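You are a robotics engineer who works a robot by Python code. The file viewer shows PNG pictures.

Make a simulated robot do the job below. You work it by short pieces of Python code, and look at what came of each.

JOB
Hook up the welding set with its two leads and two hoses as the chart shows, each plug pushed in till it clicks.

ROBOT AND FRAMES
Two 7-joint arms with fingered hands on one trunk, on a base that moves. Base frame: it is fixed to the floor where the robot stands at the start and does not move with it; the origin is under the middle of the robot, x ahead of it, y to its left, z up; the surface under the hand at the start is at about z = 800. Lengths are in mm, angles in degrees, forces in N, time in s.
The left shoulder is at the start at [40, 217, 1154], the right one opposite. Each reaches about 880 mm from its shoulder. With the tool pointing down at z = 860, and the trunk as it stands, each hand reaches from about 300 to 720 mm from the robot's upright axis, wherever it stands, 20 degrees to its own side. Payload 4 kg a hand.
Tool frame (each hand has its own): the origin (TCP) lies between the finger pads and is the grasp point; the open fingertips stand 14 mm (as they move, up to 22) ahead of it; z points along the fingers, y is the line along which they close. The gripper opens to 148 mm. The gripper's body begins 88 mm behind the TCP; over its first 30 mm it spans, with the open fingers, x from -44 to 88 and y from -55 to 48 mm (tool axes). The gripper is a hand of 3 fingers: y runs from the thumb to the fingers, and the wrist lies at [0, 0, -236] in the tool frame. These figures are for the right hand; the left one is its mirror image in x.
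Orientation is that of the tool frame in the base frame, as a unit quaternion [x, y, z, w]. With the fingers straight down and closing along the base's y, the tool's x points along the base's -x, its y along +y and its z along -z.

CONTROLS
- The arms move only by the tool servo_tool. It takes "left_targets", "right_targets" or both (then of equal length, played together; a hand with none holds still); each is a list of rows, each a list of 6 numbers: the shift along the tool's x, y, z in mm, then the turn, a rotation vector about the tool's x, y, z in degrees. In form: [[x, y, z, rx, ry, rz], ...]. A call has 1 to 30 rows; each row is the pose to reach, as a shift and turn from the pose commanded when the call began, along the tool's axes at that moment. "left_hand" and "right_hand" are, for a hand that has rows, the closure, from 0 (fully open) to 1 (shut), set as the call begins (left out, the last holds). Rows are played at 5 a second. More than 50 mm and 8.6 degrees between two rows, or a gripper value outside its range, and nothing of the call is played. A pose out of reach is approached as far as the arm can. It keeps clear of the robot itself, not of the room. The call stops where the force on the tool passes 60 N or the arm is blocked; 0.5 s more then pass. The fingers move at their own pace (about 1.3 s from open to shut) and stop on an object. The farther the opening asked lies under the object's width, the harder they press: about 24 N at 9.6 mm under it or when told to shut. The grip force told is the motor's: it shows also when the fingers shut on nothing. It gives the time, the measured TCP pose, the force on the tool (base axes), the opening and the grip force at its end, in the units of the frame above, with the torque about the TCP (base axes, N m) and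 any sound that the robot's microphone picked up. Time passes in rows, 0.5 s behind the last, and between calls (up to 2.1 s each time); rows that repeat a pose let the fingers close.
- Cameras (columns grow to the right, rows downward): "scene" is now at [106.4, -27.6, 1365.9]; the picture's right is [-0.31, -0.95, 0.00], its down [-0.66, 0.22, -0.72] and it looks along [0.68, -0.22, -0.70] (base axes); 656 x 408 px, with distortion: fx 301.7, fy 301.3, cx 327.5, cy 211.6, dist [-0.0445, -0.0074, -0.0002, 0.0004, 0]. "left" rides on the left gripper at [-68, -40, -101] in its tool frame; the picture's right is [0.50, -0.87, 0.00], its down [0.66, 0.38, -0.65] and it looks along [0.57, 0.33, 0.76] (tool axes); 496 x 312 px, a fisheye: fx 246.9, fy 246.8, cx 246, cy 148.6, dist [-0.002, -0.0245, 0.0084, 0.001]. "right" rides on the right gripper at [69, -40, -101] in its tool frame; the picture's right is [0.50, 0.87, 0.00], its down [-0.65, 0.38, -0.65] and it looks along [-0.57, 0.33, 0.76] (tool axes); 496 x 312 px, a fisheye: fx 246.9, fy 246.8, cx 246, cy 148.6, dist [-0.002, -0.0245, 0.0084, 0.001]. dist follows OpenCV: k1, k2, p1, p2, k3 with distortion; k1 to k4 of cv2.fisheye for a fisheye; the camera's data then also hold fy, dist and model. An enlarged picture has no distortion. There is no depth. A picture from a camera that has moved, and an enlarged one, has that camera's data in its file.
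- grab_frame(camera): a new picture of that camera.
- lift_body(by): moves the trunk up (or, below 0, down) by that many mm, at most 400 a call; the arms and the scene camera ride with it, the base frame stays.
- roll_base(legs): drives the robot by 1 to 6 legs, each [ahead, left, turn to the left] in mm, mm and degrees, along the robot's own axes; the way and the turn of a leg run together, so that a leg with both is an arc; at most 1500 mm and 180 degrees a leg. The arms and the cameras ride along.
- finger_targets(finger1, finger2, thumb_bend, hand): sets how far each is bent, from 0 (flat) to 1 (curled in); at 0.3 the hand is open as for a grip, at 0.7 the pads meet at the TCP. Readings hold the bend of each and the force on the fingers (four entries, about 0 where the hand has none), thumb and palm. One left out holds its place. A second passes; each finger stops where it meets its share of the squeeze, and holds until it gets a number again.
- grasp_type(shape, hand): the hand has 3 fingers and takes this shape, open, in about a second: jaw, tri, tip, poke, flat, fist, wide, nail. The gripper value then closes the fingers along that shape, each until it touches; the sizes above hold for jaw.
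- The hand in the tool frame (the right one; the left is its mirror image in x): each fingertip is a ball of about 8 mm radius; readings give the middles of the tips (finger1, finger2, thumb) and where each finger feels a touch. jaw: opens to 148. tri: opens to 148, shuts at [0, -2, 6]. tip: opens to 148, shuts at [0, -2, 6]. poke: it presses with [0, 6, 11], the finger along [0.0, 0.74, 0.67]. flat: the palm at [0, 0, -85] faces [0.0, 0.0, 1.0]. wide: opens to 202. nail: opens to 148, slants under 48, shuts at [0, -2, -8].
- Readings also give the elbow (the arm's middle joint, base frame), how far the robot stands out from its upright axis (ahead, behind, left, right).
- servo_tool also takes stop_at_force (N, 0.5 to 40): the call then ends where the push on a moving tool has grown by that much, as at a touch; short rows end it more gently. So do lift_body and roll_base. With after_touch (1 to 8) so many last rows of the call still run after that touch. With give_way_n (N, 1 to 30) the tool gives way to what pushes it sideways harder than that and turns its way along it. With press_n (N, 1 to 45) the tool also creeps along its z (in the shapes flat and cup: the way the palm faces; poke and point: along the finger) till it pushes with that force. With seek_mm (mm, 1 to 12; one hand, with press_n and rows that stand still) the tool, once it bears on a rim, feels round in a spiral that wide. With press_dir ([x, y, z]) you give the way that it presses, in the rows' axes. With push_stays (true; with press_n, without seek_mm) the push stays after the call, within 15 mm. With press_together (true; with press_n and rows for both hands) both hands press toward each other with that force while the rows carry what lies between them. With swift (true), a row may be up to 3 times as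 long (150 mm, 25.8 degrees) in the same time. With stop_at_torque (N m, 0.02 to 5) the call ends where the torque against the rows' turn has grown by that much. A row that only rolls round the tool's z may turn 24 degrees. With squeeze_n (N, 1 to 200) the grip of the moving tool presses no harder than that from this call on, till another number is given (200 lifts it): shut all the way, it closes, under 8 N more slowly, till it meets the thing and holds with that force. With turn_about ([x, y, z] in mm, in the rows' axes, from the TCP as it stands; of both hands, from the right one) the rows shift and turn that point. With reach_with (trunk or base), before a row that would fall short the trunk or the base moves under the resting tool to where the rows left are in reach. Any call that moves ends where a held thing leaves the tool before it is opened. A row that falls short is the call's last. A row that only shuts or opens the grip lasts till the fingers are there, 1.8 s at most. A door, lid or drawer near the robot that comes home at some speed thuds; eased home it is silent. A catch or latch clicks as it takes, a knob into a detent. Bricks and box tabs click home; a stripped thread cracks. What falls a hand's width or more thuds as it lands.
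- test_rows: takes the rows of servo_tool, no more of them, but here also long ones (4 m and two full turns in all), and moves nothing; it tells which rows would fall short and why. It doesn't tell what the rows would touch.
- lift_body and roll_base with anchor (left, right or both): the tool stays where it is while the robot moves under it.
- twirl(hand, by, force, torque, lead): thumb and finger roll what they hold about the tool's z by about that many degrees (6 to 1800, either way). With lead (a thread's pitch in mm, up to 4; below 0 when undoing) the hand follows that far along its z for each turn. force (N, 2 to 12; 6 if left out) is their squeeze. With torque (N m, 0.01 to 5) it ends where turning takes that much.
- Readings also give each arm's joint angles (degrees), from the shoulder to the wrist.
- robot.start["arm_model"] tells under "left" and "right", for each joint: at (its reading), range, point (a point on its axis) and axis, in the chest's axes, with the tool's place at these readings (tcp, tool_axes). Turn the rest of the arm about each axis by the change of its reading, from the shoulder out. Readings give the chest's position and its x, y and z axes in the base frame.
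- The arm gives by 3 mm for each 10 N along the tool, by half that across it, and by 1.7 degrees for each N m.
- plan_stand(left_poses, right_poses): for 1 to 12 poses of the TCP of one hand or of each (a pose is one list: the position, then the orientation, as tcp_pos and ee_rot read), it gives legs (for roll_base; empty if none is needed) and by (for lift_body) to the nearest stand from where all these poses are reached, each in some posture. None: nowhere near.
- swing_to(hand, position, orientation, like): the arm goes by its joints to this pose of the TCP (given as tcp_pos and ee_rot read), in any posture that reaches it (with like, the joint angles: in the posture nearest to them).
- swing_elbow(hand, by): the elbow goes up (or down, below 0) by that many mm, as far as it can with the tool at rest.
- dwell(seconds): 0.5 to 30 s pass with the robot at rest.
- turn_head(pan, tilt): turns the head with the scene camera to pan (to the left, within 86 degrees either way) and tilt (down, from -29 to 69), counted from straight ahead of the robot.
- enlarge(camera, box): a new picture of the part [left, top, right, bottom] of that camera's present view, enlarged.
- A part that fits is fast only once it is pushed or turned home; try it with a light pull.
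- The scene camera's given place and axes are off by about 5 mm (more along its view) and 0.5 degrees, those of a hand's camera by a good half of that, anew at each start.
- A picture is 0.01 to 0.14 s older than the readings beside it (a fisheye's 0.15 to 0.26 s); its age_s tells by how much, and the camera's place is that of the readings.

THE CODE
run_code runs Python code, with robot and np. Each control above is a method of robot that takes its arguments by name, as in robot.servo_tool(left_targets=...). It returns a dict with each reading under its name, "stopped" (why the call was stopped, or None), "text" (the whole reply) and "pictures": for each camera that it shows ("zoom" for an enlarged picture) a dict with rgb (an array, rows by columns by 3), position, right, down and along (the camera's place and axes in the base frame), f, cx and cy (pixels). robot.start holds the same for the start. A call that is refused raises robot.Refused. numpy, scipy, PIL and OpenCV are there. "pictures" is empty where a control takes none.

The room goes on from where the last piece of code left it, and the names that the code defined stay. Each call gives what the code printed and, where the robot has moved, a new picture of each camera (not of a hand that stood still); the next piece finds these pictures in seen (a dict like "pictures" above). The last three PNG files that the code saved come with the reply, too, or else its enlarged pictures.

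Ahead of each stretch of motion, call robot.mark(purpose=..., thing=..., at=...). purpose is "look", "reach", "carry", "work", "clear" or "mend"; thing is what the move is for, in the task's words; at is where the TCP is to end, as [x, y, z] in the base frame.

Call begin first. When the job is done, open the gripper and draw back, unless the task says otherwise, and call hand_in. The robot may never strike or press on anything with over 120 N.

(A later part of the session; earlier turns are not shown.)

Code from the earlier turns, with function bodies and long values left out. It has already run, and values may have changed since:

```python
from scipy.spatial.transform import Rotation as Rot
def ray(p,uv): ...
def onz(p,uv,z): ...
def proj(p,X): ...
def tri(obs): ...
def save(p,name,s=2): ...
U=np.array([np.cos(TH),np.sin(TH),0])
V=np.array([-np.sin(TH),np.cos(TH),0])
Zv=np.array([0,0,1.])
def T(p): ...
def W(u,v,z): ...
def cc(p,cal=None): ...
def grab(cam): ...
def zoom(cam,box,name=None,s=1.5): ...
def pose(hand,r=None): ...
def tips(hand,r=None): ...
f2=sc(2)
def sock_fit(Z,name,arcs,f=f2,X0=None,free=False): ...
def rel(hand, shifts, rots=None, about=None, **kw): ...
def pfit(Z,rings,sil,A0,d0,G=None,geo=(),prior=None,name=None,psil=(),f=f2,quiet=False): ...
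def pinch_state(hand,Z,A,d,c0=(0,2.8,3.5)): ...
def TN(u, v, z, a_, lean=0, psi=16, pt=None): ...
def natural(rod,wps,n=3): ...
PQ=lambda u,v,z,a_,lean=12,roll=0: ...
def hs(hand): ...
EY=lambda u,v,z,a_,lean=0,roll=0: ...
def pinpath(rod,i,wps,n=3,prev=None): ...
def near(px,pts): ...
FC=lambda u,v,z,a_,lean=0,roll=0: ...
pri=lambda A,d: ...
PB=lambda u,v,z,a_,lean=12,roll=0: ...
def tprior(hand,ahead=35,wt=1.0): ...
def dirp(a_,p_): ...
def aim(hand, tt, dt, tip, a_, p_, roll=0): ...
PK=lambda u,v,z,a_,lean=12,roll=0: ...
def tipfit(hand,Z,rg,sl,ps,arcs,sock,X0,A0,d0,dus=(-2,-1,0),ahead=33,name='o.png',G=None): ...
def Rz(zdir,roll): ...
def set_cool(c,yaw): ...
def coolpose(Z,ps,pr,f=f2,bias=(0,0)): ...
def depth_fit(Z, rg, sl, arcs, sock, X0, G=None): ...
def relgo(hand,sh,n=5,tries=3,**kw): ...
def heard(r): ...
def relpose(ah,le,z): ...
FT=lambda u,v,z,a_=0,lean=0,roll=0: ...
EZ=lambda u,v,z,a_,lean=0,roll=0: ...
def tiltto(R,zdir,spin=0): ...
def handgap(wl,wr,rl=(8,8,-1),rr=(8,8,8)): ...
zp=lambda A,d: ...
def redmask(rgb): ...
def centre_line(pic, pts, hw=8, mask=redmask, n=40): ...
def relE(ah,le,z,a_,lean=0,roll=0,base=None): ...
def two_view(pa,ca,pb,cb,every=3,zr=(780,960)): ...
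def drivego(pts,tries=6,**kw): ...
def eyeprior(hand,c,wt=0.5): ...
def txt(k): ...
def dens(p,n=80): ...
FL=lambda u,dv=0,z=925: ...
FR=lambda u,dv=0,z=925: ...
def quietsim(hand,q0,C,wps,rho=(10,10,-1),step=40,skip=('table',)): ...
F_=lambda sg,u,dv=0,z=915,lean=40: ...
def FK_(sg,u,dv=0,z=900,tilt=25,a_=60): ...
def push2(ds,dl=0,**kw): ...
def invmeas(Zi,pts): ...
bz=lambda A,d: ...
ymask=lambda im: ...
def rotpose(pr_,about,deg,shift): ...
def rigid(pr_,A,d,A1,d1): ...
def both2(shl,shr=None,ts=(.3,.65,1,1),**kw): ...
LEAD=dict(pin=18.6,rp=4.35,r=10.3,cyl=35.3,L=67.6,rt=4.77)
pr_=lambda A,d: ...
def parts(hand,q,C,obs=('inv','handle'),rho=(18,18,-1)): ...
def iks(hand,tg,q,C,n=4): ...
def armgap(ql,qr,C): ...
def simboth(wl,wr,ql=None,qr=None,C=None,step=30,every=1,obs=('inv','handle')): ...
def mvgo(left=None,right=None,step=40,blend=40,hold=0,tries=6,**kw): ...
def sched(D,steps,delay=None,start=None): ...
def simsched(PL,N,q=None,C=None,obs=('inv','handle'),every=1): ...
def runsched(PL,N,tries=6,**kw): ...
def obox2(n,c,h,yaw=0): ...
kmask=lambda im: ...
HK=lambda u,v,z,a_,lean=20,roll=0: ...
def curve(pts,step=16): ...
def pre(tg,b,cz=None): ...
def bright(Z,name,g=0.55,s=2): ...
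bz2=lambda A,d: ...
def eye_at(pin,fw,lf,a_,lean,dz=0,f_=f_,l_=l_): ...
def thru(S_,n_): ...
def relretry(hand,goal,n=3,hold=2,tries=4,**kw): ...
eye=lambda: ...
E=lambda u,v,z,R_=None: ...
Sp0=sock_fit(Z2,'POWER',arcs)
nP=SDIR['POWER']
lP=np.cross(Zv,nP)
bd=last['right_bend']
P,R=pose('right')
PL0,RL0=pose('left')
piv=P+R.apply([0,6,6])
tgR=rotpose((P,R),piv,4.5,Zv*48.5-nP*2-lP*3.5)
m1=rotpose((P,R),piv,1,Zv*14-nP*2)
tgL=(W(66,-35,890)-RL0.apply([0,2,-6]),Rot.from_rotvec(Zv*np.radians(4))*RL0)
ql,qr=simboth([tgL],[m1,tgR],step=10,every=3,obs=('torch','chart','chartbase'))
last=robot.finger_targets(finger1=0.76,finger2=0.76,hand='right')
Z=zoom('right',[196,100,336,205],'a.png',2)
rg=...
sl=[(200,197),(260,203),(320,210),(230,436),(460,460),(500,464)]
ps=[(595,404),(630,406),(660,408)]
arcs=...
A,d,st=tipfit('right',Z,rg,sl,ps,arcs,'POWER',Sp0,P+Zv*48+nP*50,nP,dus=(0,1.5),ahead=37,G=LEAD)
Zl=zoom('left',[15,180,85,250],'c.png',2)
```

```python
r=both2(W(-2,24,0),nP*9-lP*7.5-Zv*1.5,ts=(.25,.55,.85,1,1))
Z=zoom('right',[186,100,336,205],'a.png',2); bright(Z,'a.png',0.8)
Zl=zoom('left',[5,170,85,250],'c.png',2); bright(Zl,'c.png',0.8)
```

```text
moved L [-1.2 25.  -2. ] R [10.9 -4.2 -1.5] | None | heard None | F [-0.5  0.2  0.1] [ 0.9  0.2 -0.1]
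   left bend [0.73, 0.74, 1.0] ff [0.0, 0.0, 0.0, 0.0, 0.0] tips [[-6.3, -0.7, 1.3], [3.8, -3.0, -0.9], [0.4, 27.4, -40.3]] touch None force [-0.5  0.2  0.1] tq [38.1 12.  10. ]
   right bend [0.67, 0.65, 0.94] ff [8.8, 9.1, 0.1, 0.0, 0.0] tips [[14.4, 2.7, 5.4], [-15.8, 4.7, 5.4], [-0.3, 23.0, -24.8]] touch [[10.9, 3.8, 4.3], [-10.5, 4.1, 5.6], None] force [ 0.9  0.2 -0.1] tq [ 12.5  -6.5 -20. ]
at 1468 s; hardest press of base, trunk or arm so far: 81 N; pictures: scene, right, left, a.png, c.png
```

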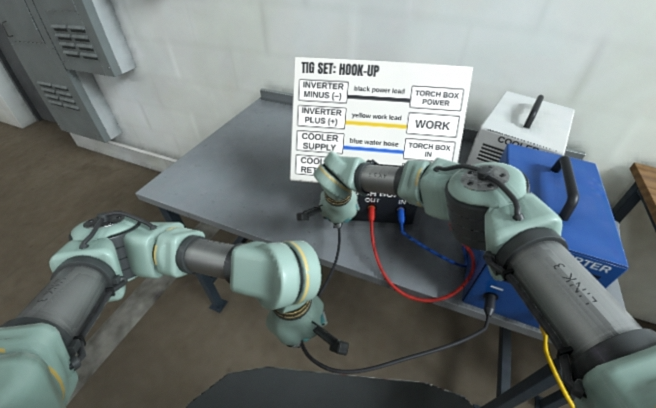

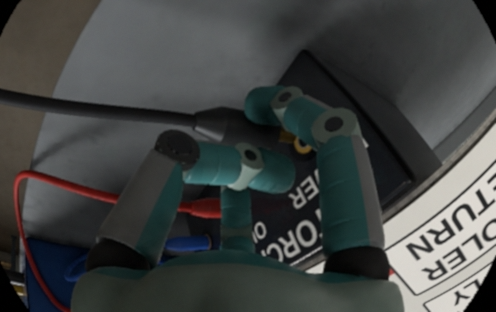

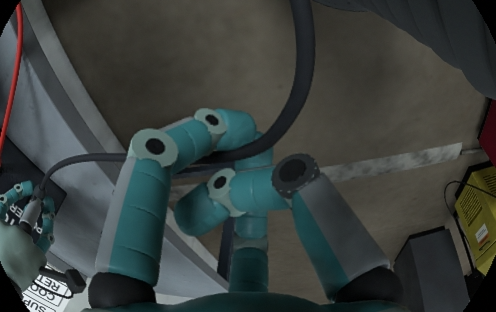

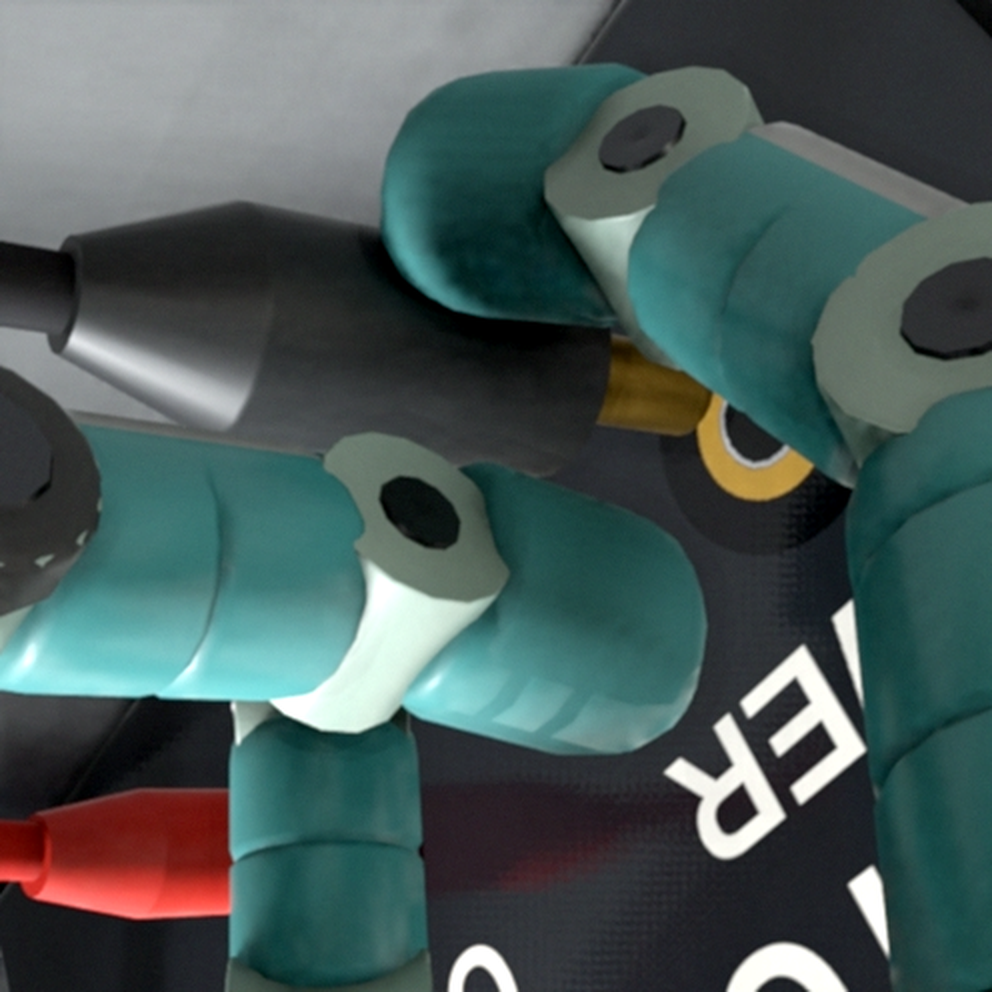

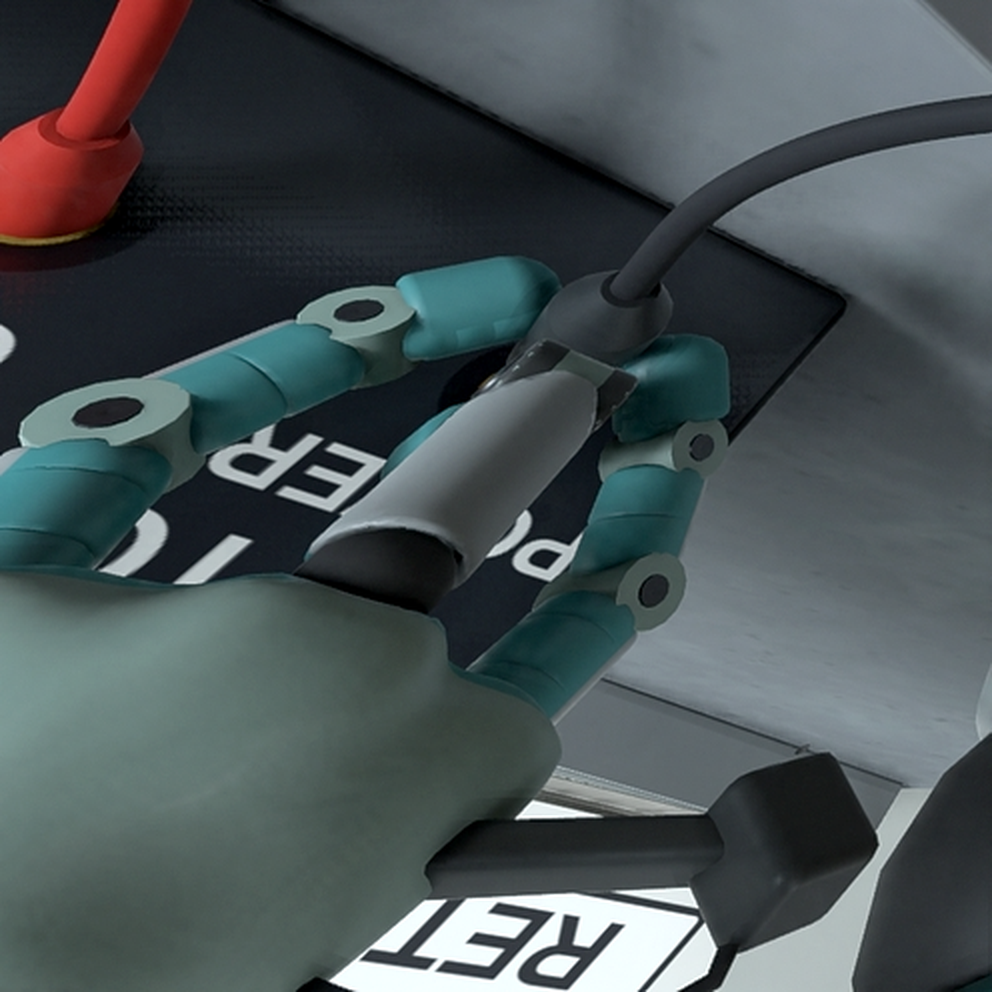

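```python
rg={'tip':[(711,398),(707,416),(697,431),(684,436)],'face':[(610,335),(609,375),(598,420),(580,455),(555,475)],'cone':[(273,300),(262,365),(245,410),(228,430)],'tail':[(72,241),(78,280),(73,320),(60,351)]}
sl=[(265,204),(320,216),(370,227),(260,437),(480,465),(530,474)]; ps=[(615,338),(628,339),(610,426),(640,431),(670,435)]
arcs={30.2:[(662,450),(678,503),(715,542),(760,556),(810,542),(848,505)],18:[(712,400),(697,432),(705,468),(730,493),(760,500),(792,489),(813,466)],10.4:[(729,406),(724,430),(735,453),(757,462),(783,447)]}
A,d,st=tipfit('right',Z,rg,sl,ps,arcs,'POWER',Sp0,A,d,dus=(0,1.5),ahead=35,G=LEAD)
A2,d2,g=pfit(Z,rg,sl,A,d,G=LEAD,psil=ps); Sf=sock_fit(Z,'POWER',arcs,X0=Sp0,free=True); B_=np.c_[nP,lP,Zv]; print('free plug - free socket',(A2-Sf)@B_)
# cross-check: tail centre from both cameras, socket by the left camera's earlier picture
print('tail by right fit',T(A-d*67.6),T(A2-d2*67.6))
Xt,e=tri([(cc(Zl),f2(631,289)),(cc(Z),proj(cc(Z),A2-d2*67.6)[0])]); print('tail by two views',T(Xt),e)
Xo=onz(cc(Zl),f2(92,130),862); print('red tail by left',T(Xo))
```

```text
pfit rms 0.39 tip [423.9  61.3 860.2] az 21.2 pitch 1.6 {}
  in hand: tip [ 0.7 37.6 16.2] a_rel 20.5 yaw 2.3 ahead 35.4 pivot [-0.7  4.4  3.8]
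  touch mid [0.2 3.9 4.9]
socket [443.3  63.1 856.9] rms 0.39
   free: tip-socket (in,left,up) [-18.9   4.5   3.3]
socket [436.4  64.7 860.5] rms 0.45
   tip-socket (in,left,up) [-13.    0.8  -0.3]
socket [438.1  64.3 859.6] rms 0.42
   tip-socket (in,left,up) [-14.4   1.7   0.6]
pfit rms 0.24 tip [427.1  60.9 858.6] az 22.9 pitch 3.6 {}
socket [443.3  63.1 856.9] rms 0.39
free plug - free socket [-16.    3.2   1.7]
tail by right fit [360.9  36.8 858.3] [364.9  34.6 854.3]
tail by two views [363.7  35.3 857.1] [0.9, 0.9]
red tail by left [420.8 -34.1 862. ]
at 1468 s; hardest press of base, trunk or arm so far: 81 N; pictures: o.png
```

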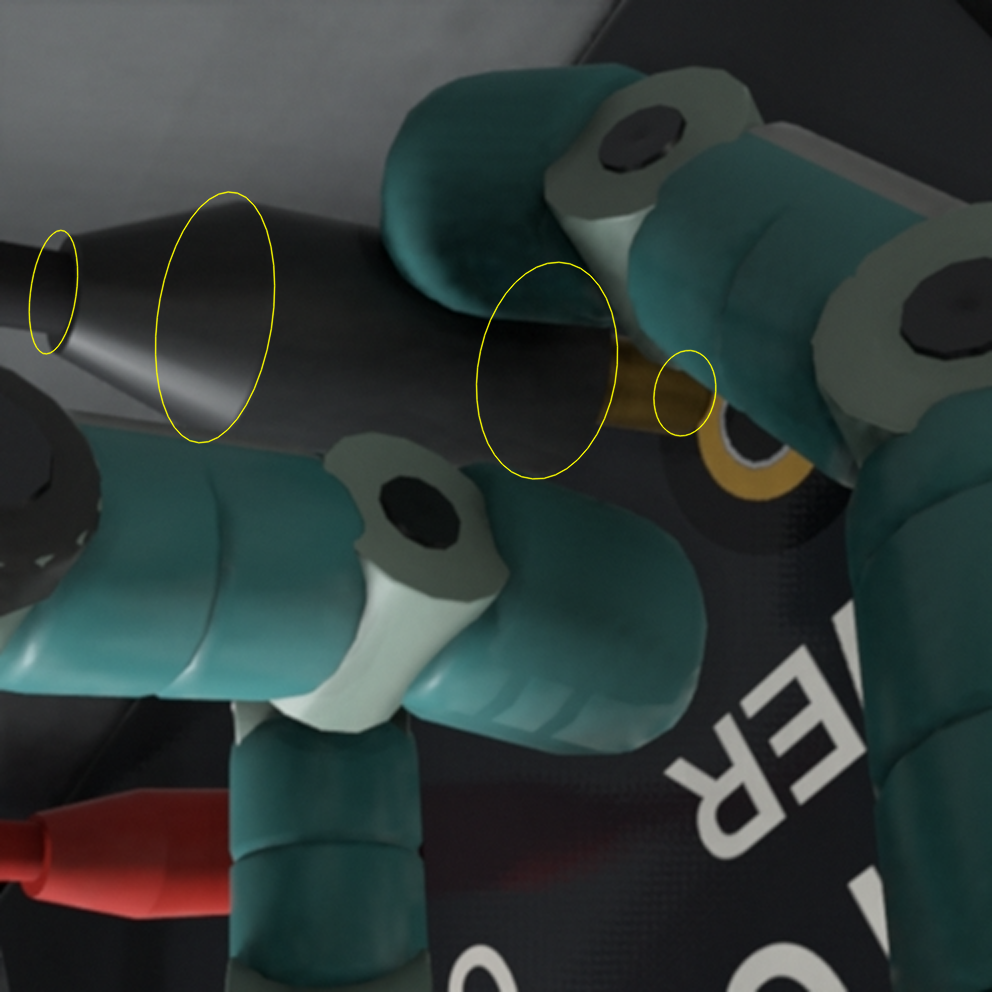

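```python
robot.mark(purpose='work',thing='black lead plug into TORCH BOX POWER',at=[float(x) for x in pose('right')[0]+nP*24])
r=both2(nP*4+Zv*8,nP*7.5+Zv*0.6,ts=(.35,.7,1,1),stop_at_force=3)
Z=zoom('right',[226,100,336,190],'a.png',2); bright(Z,'a.png',0.7)
```

```text
moved L [3.6 0.7 7.9] R [6.7 3.5 0.9] | None | heard None | F [-0.2 -0.2 -0.4] [ 0.5 -0.   0.6]
   left bend [0.73, 0.74, 1.0] ff [0.0, 0.2, 0.0, 0.0, 0.0] tips [[-6.3, -0.7, 1.3], [3.8, -3.0, -0.9], [0.4, 27.4, -40.3]] touch None force [-0.2 -0.2 -0.4] tq [12.5 -6.5  0. ]
   right bend [0.67, 0.66, 0.93] ff [8.9, 9.0, 0.1, 0.0, 0.0] tips [[15.1, 3.7, 5.3], [-16.0, 4.5, 5.3], [0.7, 22.4, -25.2]] touch [[9.8, 4.5, 5.0], [-11.2, 3.7, 5.1], None] force [ 0.5 -0.   0.6] tq [-12.5   6.5 -10. ]
at 1469 s; hardest press of base, trunk or arm so far: 81 N; pictures: scene, right, left, a.png
```

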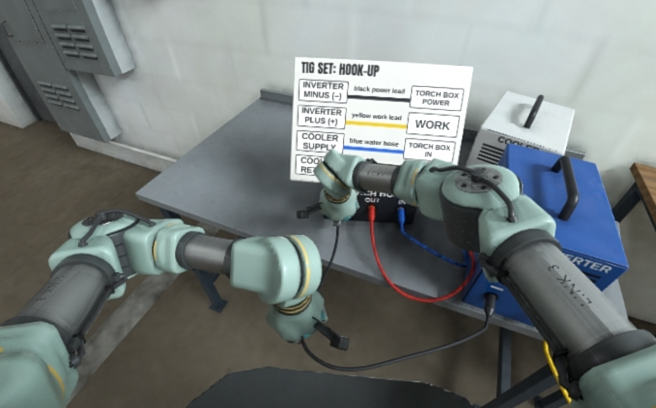

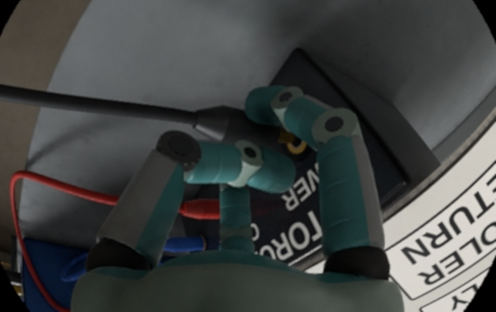

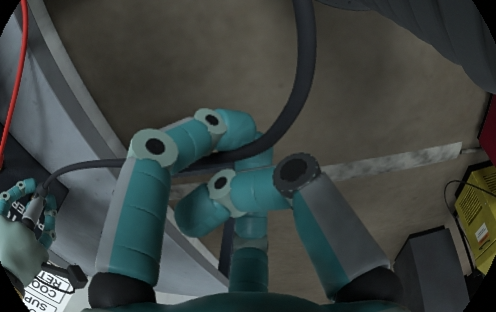

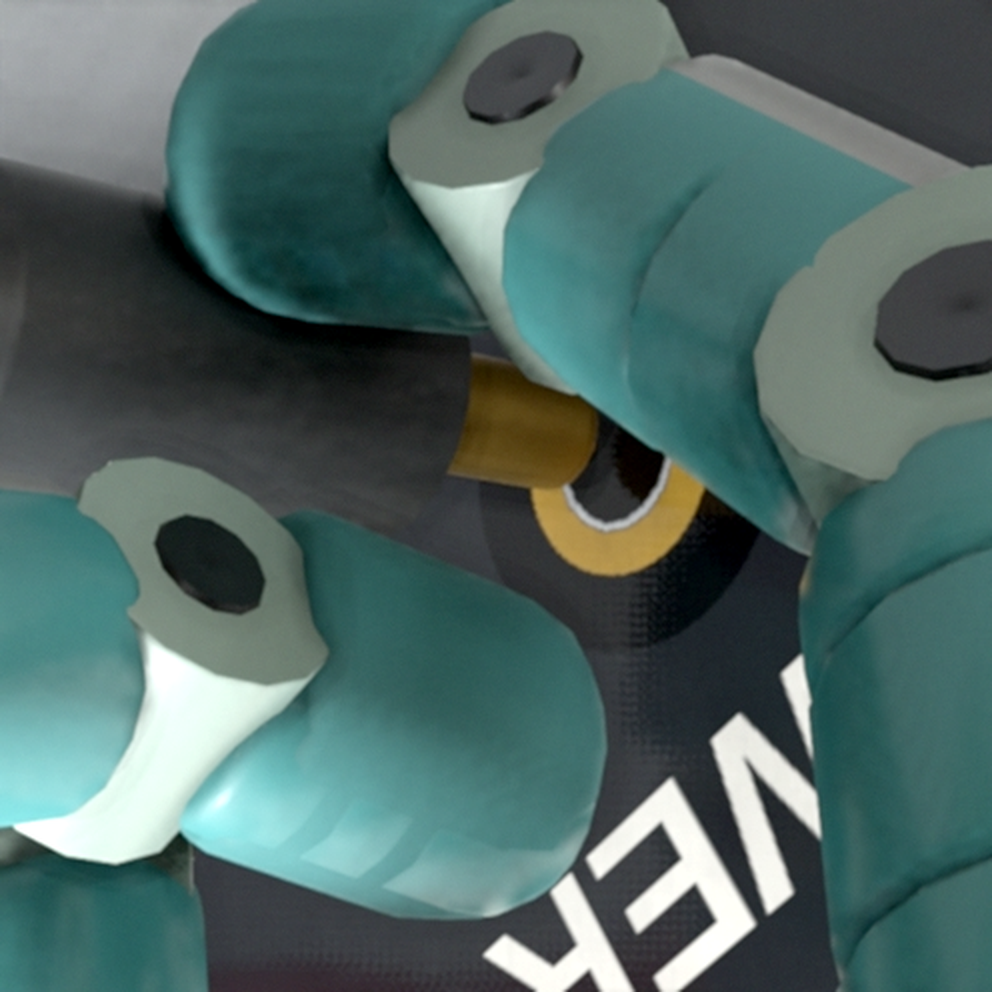

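```python
rg={'tip':[(593,405),(597,430),(588,460),(572,481),(555,487)],'face':[(470,345),(469,400),(458,450),(435,497),(400,530)],'cone':[(22,270),(15,340),(2,390)]}
sl=[(20,163),(90,178),(150,193),(310,513),(345,521),(380,529)]; ps=[(480,357),(500,360),(465,476),(500,482),(535,487)]
arcs={18:[(532,490),(545,540),(580,570),(620,575),(670,548),(703,492)],10.4:[(570,486),(585,513),(608,524),(640,508),(665,462)],30.2:[(480,490),(495,570),(700,615),(752,530)]}
tc=np.array(last['right_touch'][:2],float).mean(0)
Ss=sock_fit(Z,'POWER',arcs,X0=W(437.5,64.5,859.9))
A,d,g=pfit(Z,rg,sl,A2+nP*7,d2,G=LEAD,psil=ps,prior=tprior('right',35,0.3),name='o.png'); print((A-Ss)@B_)
A2,d2,g=pfit(Z,rg,sl,A,d,G=LEAD,psil=ps); print((A2-Ss)@B_)
o,v=ray(cc(Z),proj(cc(Z),Ss)[0]); print('ray (in,left,up)',v@B_)
# offset of the tip across the camera ray, for several depths
for dep in (3,4,5,6,7):
    o,v=ray(cc(Z),proj(cc(Z),A)[0]); X=o+v*((Ss-nP*dep-o)@nP)/(v@nP); print(dep,((X-Ss)@B_).round(1))
```

```text
socket [437.4  65.2 858.4] rms 0.30
pfit rms 0.40 tip [436.   63.1 854.6] az 20.4 pitch 3.4 {}
[-2.  -1.6 -3.8]
pfit rms 0.34 tip [438.8  62.6 853.2] az 21.2 pitch 4.8 {}
[ 0.5 -3.  -5.2]
ray (in,left,up) [ 0.7 -0.4 -0.5]
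3 [-3. -1. -3.]
4 [-4.  -0.4 -2.3]
5 [-5.   0.2 -1.5]
6 [-6.   0.8 -0.8]
7 [-7.   1.4 -0.1]
at 1469 s; hardest press of base, trunk or arm so far: 81 N; pictures: o.png
```

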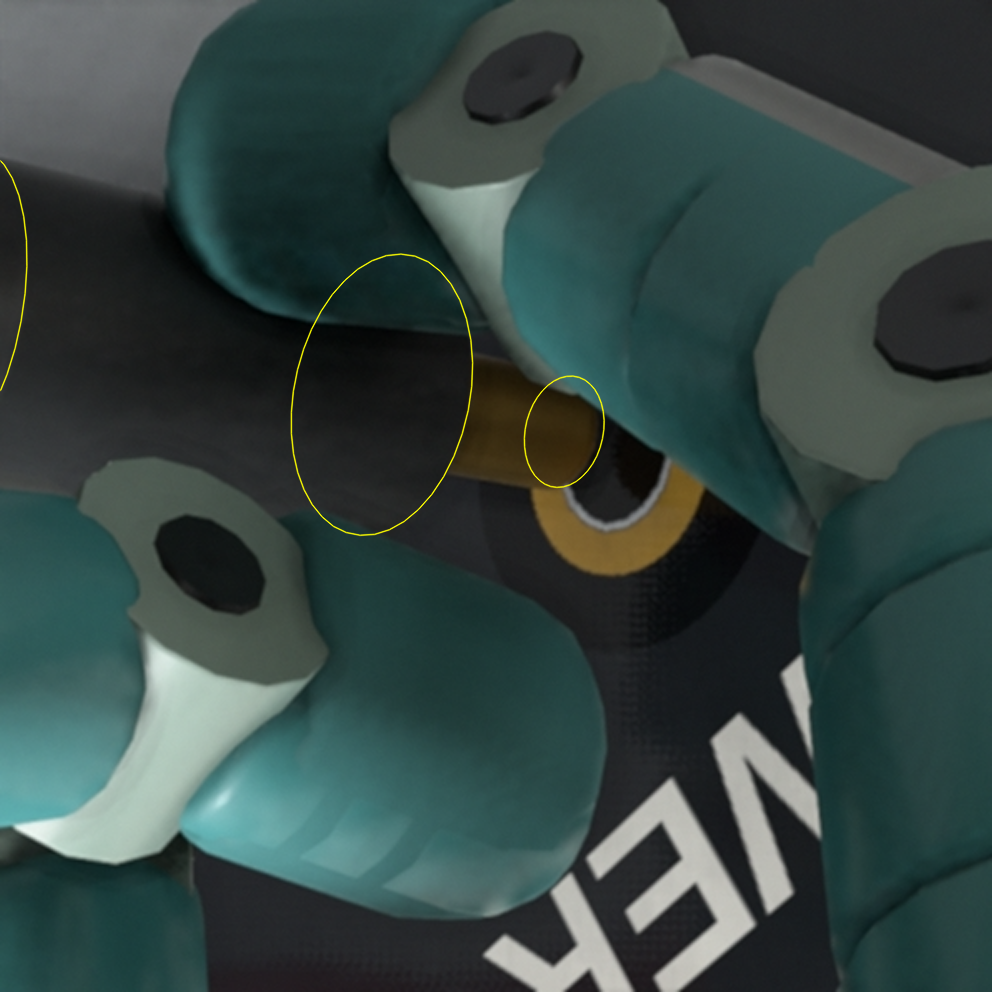

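```python
r=rel('right',[nP*1.5+Zv*1.7,nP*3.5+Zv*1.8,nP*5.5+Zv*1.8,nP*7+Zv*1.8,nP*7+Zv*1.8],stop_at_force=2.5)
Z=zoom('right',[186,100,336,205],'a.png',2); bright(Z,'a.png',0.7)
Z3=zoom('right',[265,120,325,175],'c.png',2); bright(Z3,'c.png',0.7)
```

```text
moved [5.5 1.6 1.8] | stopped in row 5 (right hand): the force on the tool changed by as much as was asked; the commanded pose now lies on the row's line, as far along as the tool got | heard None | F [-2.9 -1.5 -1.3]
   right bend [0.66, 0.67, 0.92] ff [9.4, 9.3, 0.0, 0.0, 0.1] tips [[15.9, 4.3, 5.0], [-16.3, 0.7, 5.1], [0.7, 22.4, -25.2]] touch [[10.2, 2.3, 4.6], [-10.0, 0.9, 4.8], None] force [-2.9 -1.5 -1.3] tq [ 15.6 -16.1 -20. ]
at 1470 s; hardest press of base, trunk or arm so far: 81 N; pictures: scene, right, a.png, c.png
```

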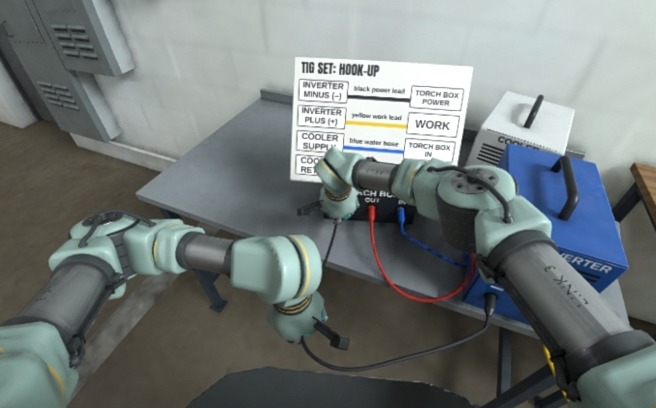

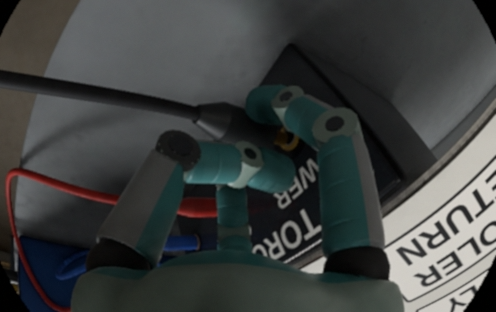

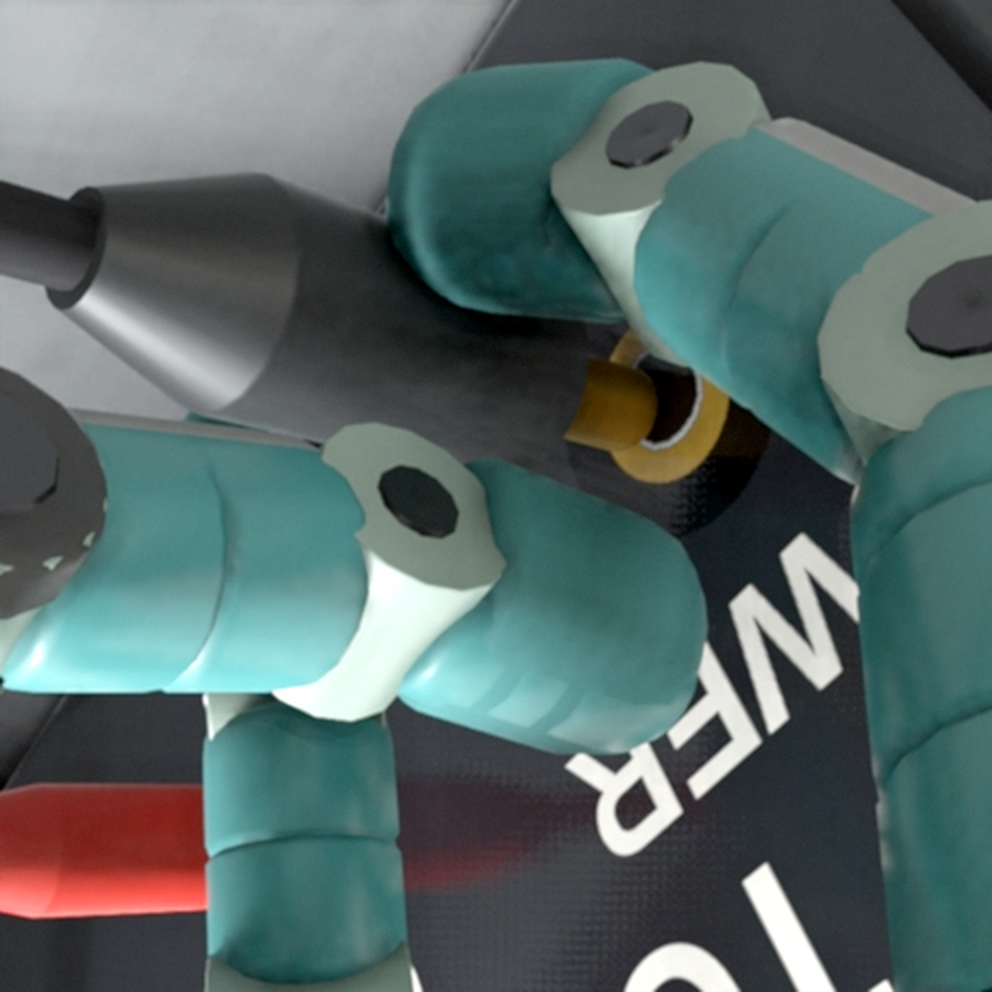

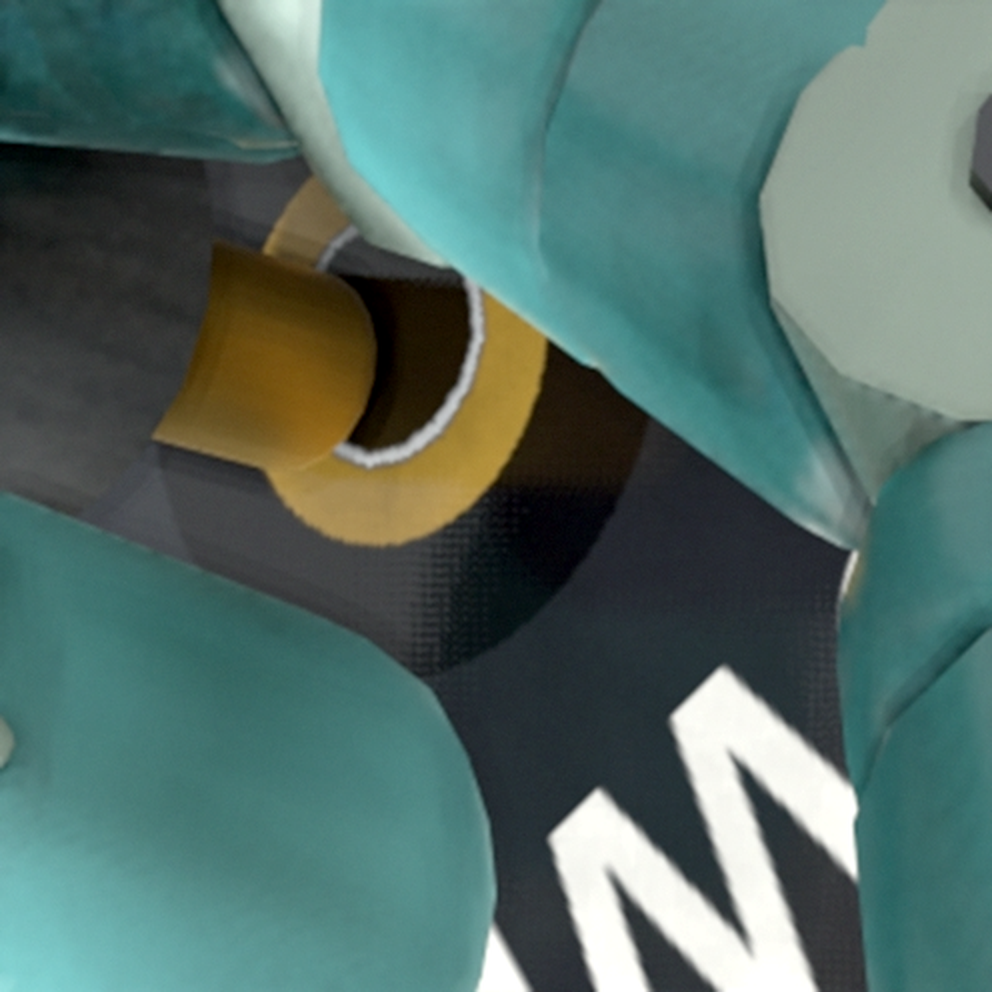

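```python
rg={'tip':[(648,378),(657,400),(654,422),(640,443),(620,451)],'face':[(587,340),(586,375),(577,410),(562,442),(543,466)],'cone':[(298,250),(293,305),(272,360),(245,398),(220,412)],'tail':[(101,196),(105,230),(97,268),(80,298),(62,309)]}
sl=[(290,183),(330,197),(375,213),(250,421),(290,433),(320,442)]; ps=[(600,360),(630,367),(575,442),(605,449)]
arcs3={18:[(312,178),(268,248),(275,485),(320,530),(380,546),(450,520),(515,445),(547,345)],10.4:[(355,240),(328,272),(345,444),(375,453),(420,430),(458,375),(472,310)],30.2:[(160,455),(185,555),(440,675),(540,610),(620,500),(645,425)]}
Ss=sock_fit(Z3,'POWER',arcs3,X0=W(437.5,64.5,859.9)); Sf=sock_fit(Z3,'POWER',arcs3,X0=W(437.5,64.5,859.9),free=True)
A,d,g=pfit(Z,rg,sl,Ss,nP,G=LEAD,psil=ps,prior=lambda A,d:[3*((A-Ss)@nP+0.3)],name='o.png'); print((A-Ss)@B_); st=pinch_state('right',Z,A,d,c0=np.array(last['right_touch'][:2],float).mean(0))
A2,d2,g=pfit(Z,rg,sl,A,d,G=LEAD,psil=ps); print((A2-Ss)@B_)
```

```text
socket [437.8  64.3 858.9] rms 0.27
socket [440.2  63.7 857.4] rms 0.22
pfit rms 0.17 tip [439.   59.9 857. ] az 12.0 pitch -1.1 {}
[-0.3 -4.6 -1.9]
  in hand: tip [-6.3 36.  19.8] a_rel 22.8 yaw -6.9 ahead 38.1 pivot [-1.8  1.2  5. ]
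pfit rms 0.17 tip [439.   59.9 857. ] az 12.0 pitch -1.1 {}
[-0.3 -4.6 -1.9]
at 1470 s; hardest press of base, trunk or arm so far: 81 N; pictures: o.png
```

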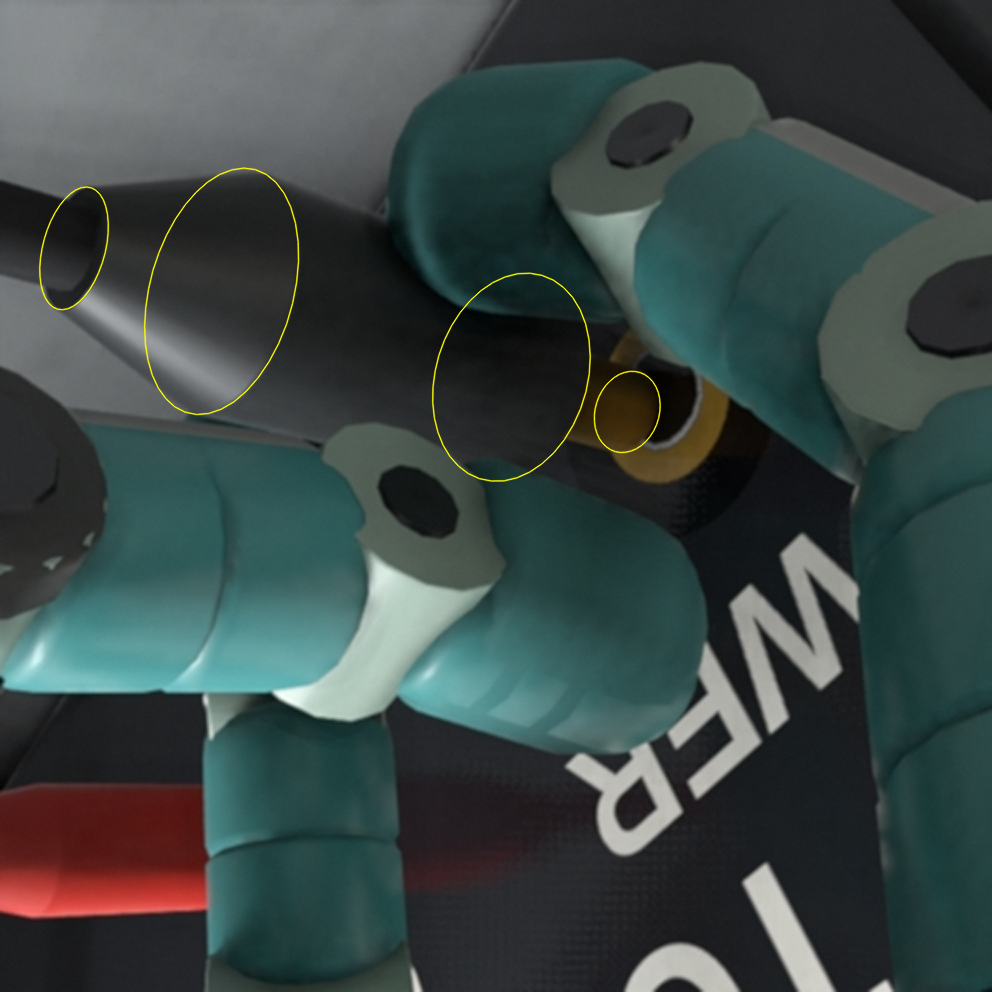

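```python
import inspect
g=grab('scene'); save(g,'s.png',2)
g=grab('right'); save(g,'r.png',2)
Z=zoom('right',[186,100,336,205],None); bright(Z,'z.png')
print(U,V)
print(pose('left'),pose('right')); print(Ss,nP,lP,B_)
hs('left'); hs('right')
print(last['text'])
```

```text
[ 1.  -0.3  0. ] [0.3 1.  0. ]
(array([ 61. , -30.5, 888. ]), Rotation.from_matrix(array([[ 0. ,  1. ,  0.1],
                            [ 1. , -0. , -0. ],
                            [-0. ,  0.1, -1. ]]))) (array([395.5, -69.6, 861.2]), Rotation.from_matrix(array([[-0. ,  0.9,  0.4],
                            [ 1. ,  0. ,  0. ],
                            [-0. ,  0.4, -0.9]])))
[436.9 -70.3 858.9] [1. 0. 0.] [-0.  1.  0.] [[ 1. -0.  0.]
 [ 0.  1.  0.]
 [ 0.  0.  1.]]
   left bend [0.73, 0.74, 1.0] ff [0.1, 0.0, 0.0, 0.1, 0.0] tips [[-6.1, -0.4, 1.2], [4.0, -2.2, -1.3], [-0.5, 28.2, -39.5]] touch None force [ 1.7  0.3 -0.4] tq [16.1 15.6 10. ]
   right bend [0.66, 0.67, 0.92] ff [9.4, 9.3, 0.0, 0.0, 0.1] tips [[15.9, 4.3, 5.0], [-16.3, 0.7, 5.1], [0.7, 22.4, -25.2]] touch [[10.2, 2.3, 4.6], [-10.0, 0.9, 4.8], None] force [-2.9 -1.5 -1.3] tq [ 15.6 -16.1 -20. ]
time_s: 1470.3
left_tcp_pos: [61.0, -30.5, 888.0]
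left_ee_rot: [0.715, 0.698, 0.027, 0.03]
left_contact_force: [1.7, -0.2, -0.4]
left_torque: [0.02, 0.01, 0.01]
left_grip_width: 34.7
left_grip_force: 0.1
left_shape: fingers
left_bend: [0.73, 0.74, 1.0]
left_finger forces: [0.1, 0.0, 0.0, 0.1, 0.0, 0.0]
left_fingertips: [[-6.1, -0.4, 1.2], [4.0, -2.2, -1.3], [-0.5, 28.2, -39.5]]
left_joint angles: [65.1, 27.4, -86.0, 132.1, 106.4, -123.6, 141.6]
left_elbow: [61.1, 245.5, 1094.2]
right_tcp_pos: [395.5, -69.6, 861.2]
right_ee_rot: [0.686, 0.702, 0.137, 0.134]
right_contact_force: [-3.2, -0.6, -1.3]
right_torque: [0.01, -0.02, -0.02]
right_grip_width: 24.0
right_grip_force: 9.7
right_shape: fingers
right_bend: [0.66, 0.67, 0.92]
right_finger forces: [9.4, 9.3, 0.0, 0.0, 0.1, 0.0]
right_fingertips: [[15.9, 4.3, 5.0], [-16.3, 0.7, 5.1], [0.7, 22.4, -25.2]]
right_touch: [[10.2, 2.3, 4.6], [-10.0, 0.9, 4.8], -]
right_joint angles: [82.1, -5.0, -110.2, 47.3, -121.8, 68.1, -137.0]
right_elbow: [122.9, -266.1, 1172.0]
right joints allow a turn about the tool's z of: [320.0, -30.0]
trunk travel left (down, up): [-403.0, 102.0]
robot x, y, heading: [-277.7, -120.2, 1.3]
stands out: [697.0, 276.0, 420.0, 276.0]
chest position: [-271.6, -119.4, 1232.0]
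chest axes: [[0.9997, 0.0245, -0.0051], [-0.0245, 0.9997, -0.0008], [0.0051, 0.0009, 1.0]]
head pan, tilt: [4.9, 44.9]
hardest press of base, trunk or arm so far: 81 N
stops so far: 2, the hardest at 74 N
stopped in row 5 (right hand): the force on the tool changed by as much as was asked; the commanded pose now lies on the row's line, as far along as the tool got
at 1470 s; hardest press of base, trunk or arm so far: 81 N; pictures: s.png, r.png, z.png
```

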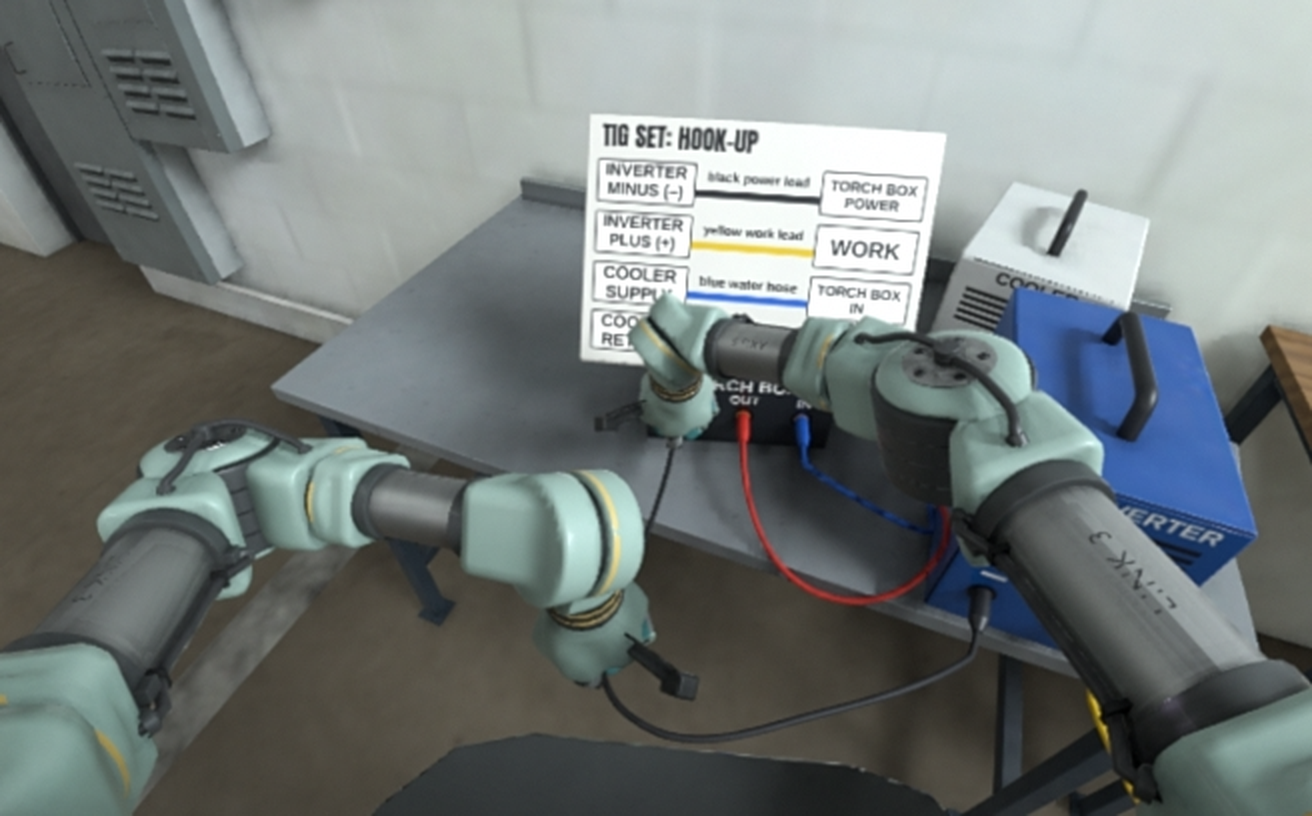

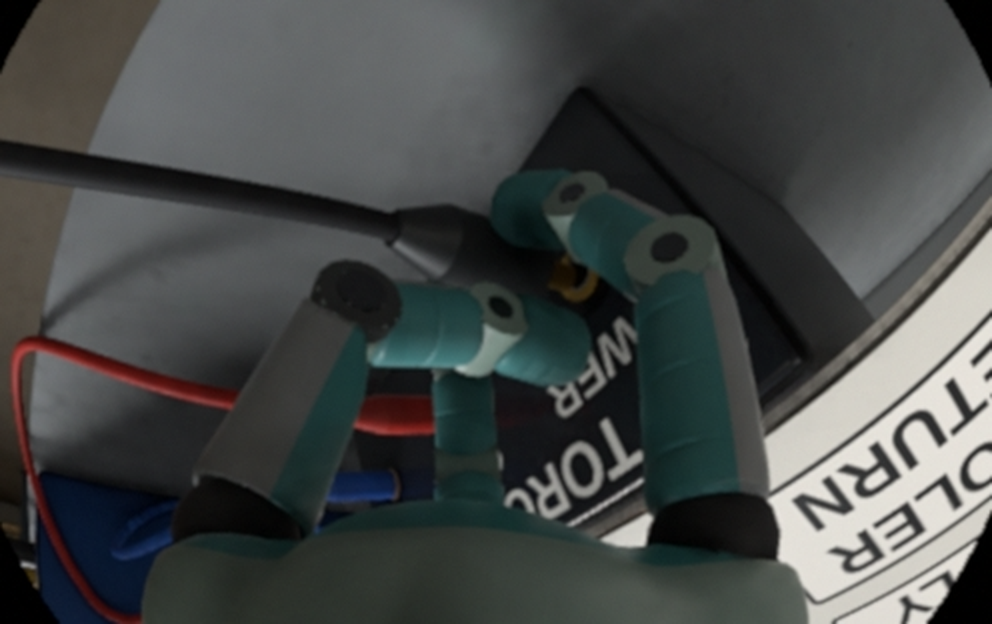

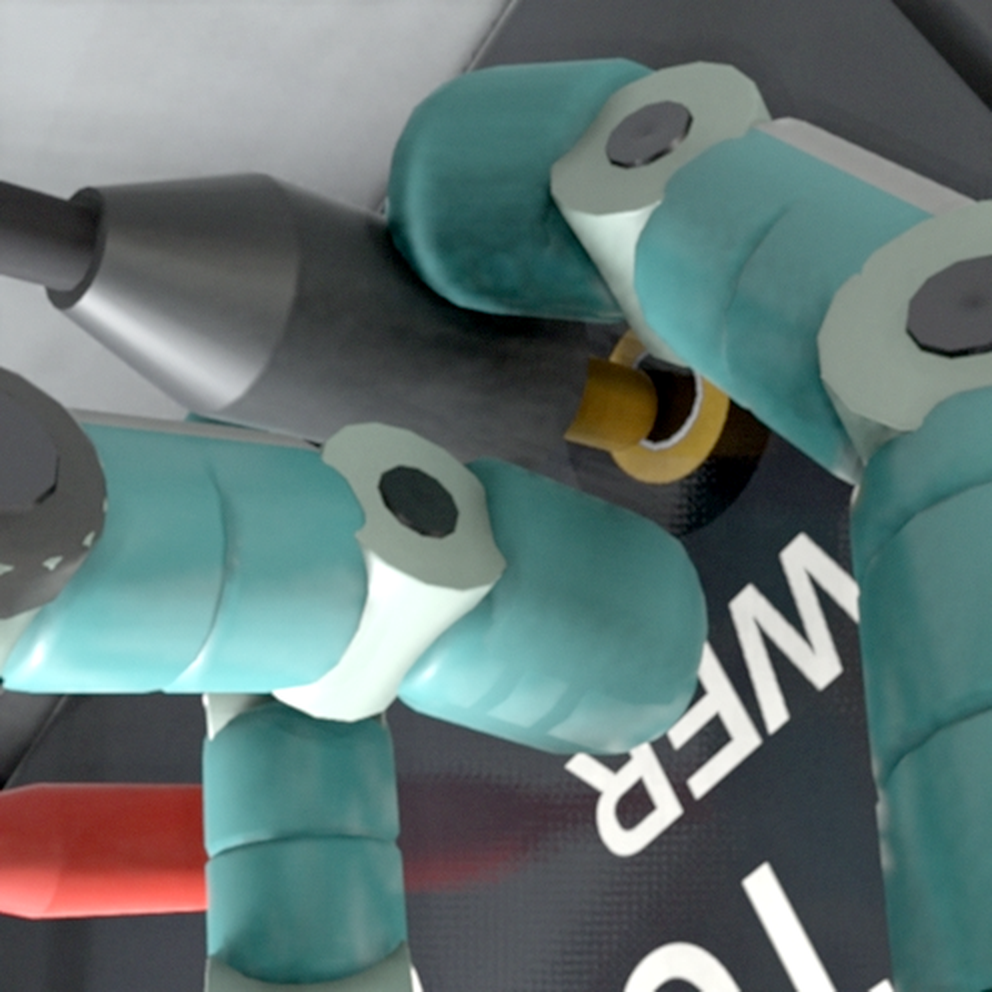

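```python
np.set_printoptions(precision=1,suppress=True)
pr=pose('right')[0]
robot.mark(purpose='work',thing='black power lead plug into TORCH BOX POWER',at=[float(x) for x in pr-3*nP+1.9*Zv])
r=both2(7*nP-13*lP,-3*nP+1.9*Zv,ts=(.4,.8,1,1))
Z=zoom('right',[186,100,336,205],None); bright(Z,'z.png')
print(T(pose('left')[0]),T(pose('right')[0]))
```

```text
moved L [11.4 -8.6 -1.4] R [-3.4 -0.3  2.8] | None | heard None | F [-1.3 -0.1  0.1] [ 0.7 -0.6  0. ]
   left bend [0.73, 0.74, 1.0] ff [0.0, 0.0, 0.1, 0.1, 0.0] tips [[-4.9, -0.5, 0.8], [3.7, -3.0, -0.4], [-0.5, 28.2, -39.5]] touch None force [-1.3 -0.1  0.1] tq [-28.6  -9.  -20. ]
   right bend [0.66, 0.67, 0.93] ff [9.4, 9.6, 0.1, 0.0, 0.1] tips [[15.9, 4.3, 5.0], [-16.0, 2.8, 5.0], [0.3, 22.6, -24.1]] touch [[9.9, 4.1, 4.6], [-10.0, 3.0, 4.7], None] force [ 0.7 -0.6  0. ] tq [ 9.5  3.  50. ]
[ 78.8 -19.3 886.6] [394.8  52.2 864. ]
at 1472 s; hardest press of base, trunk or arm so far: 81 N; pictures: scene, right, left, z.png
```

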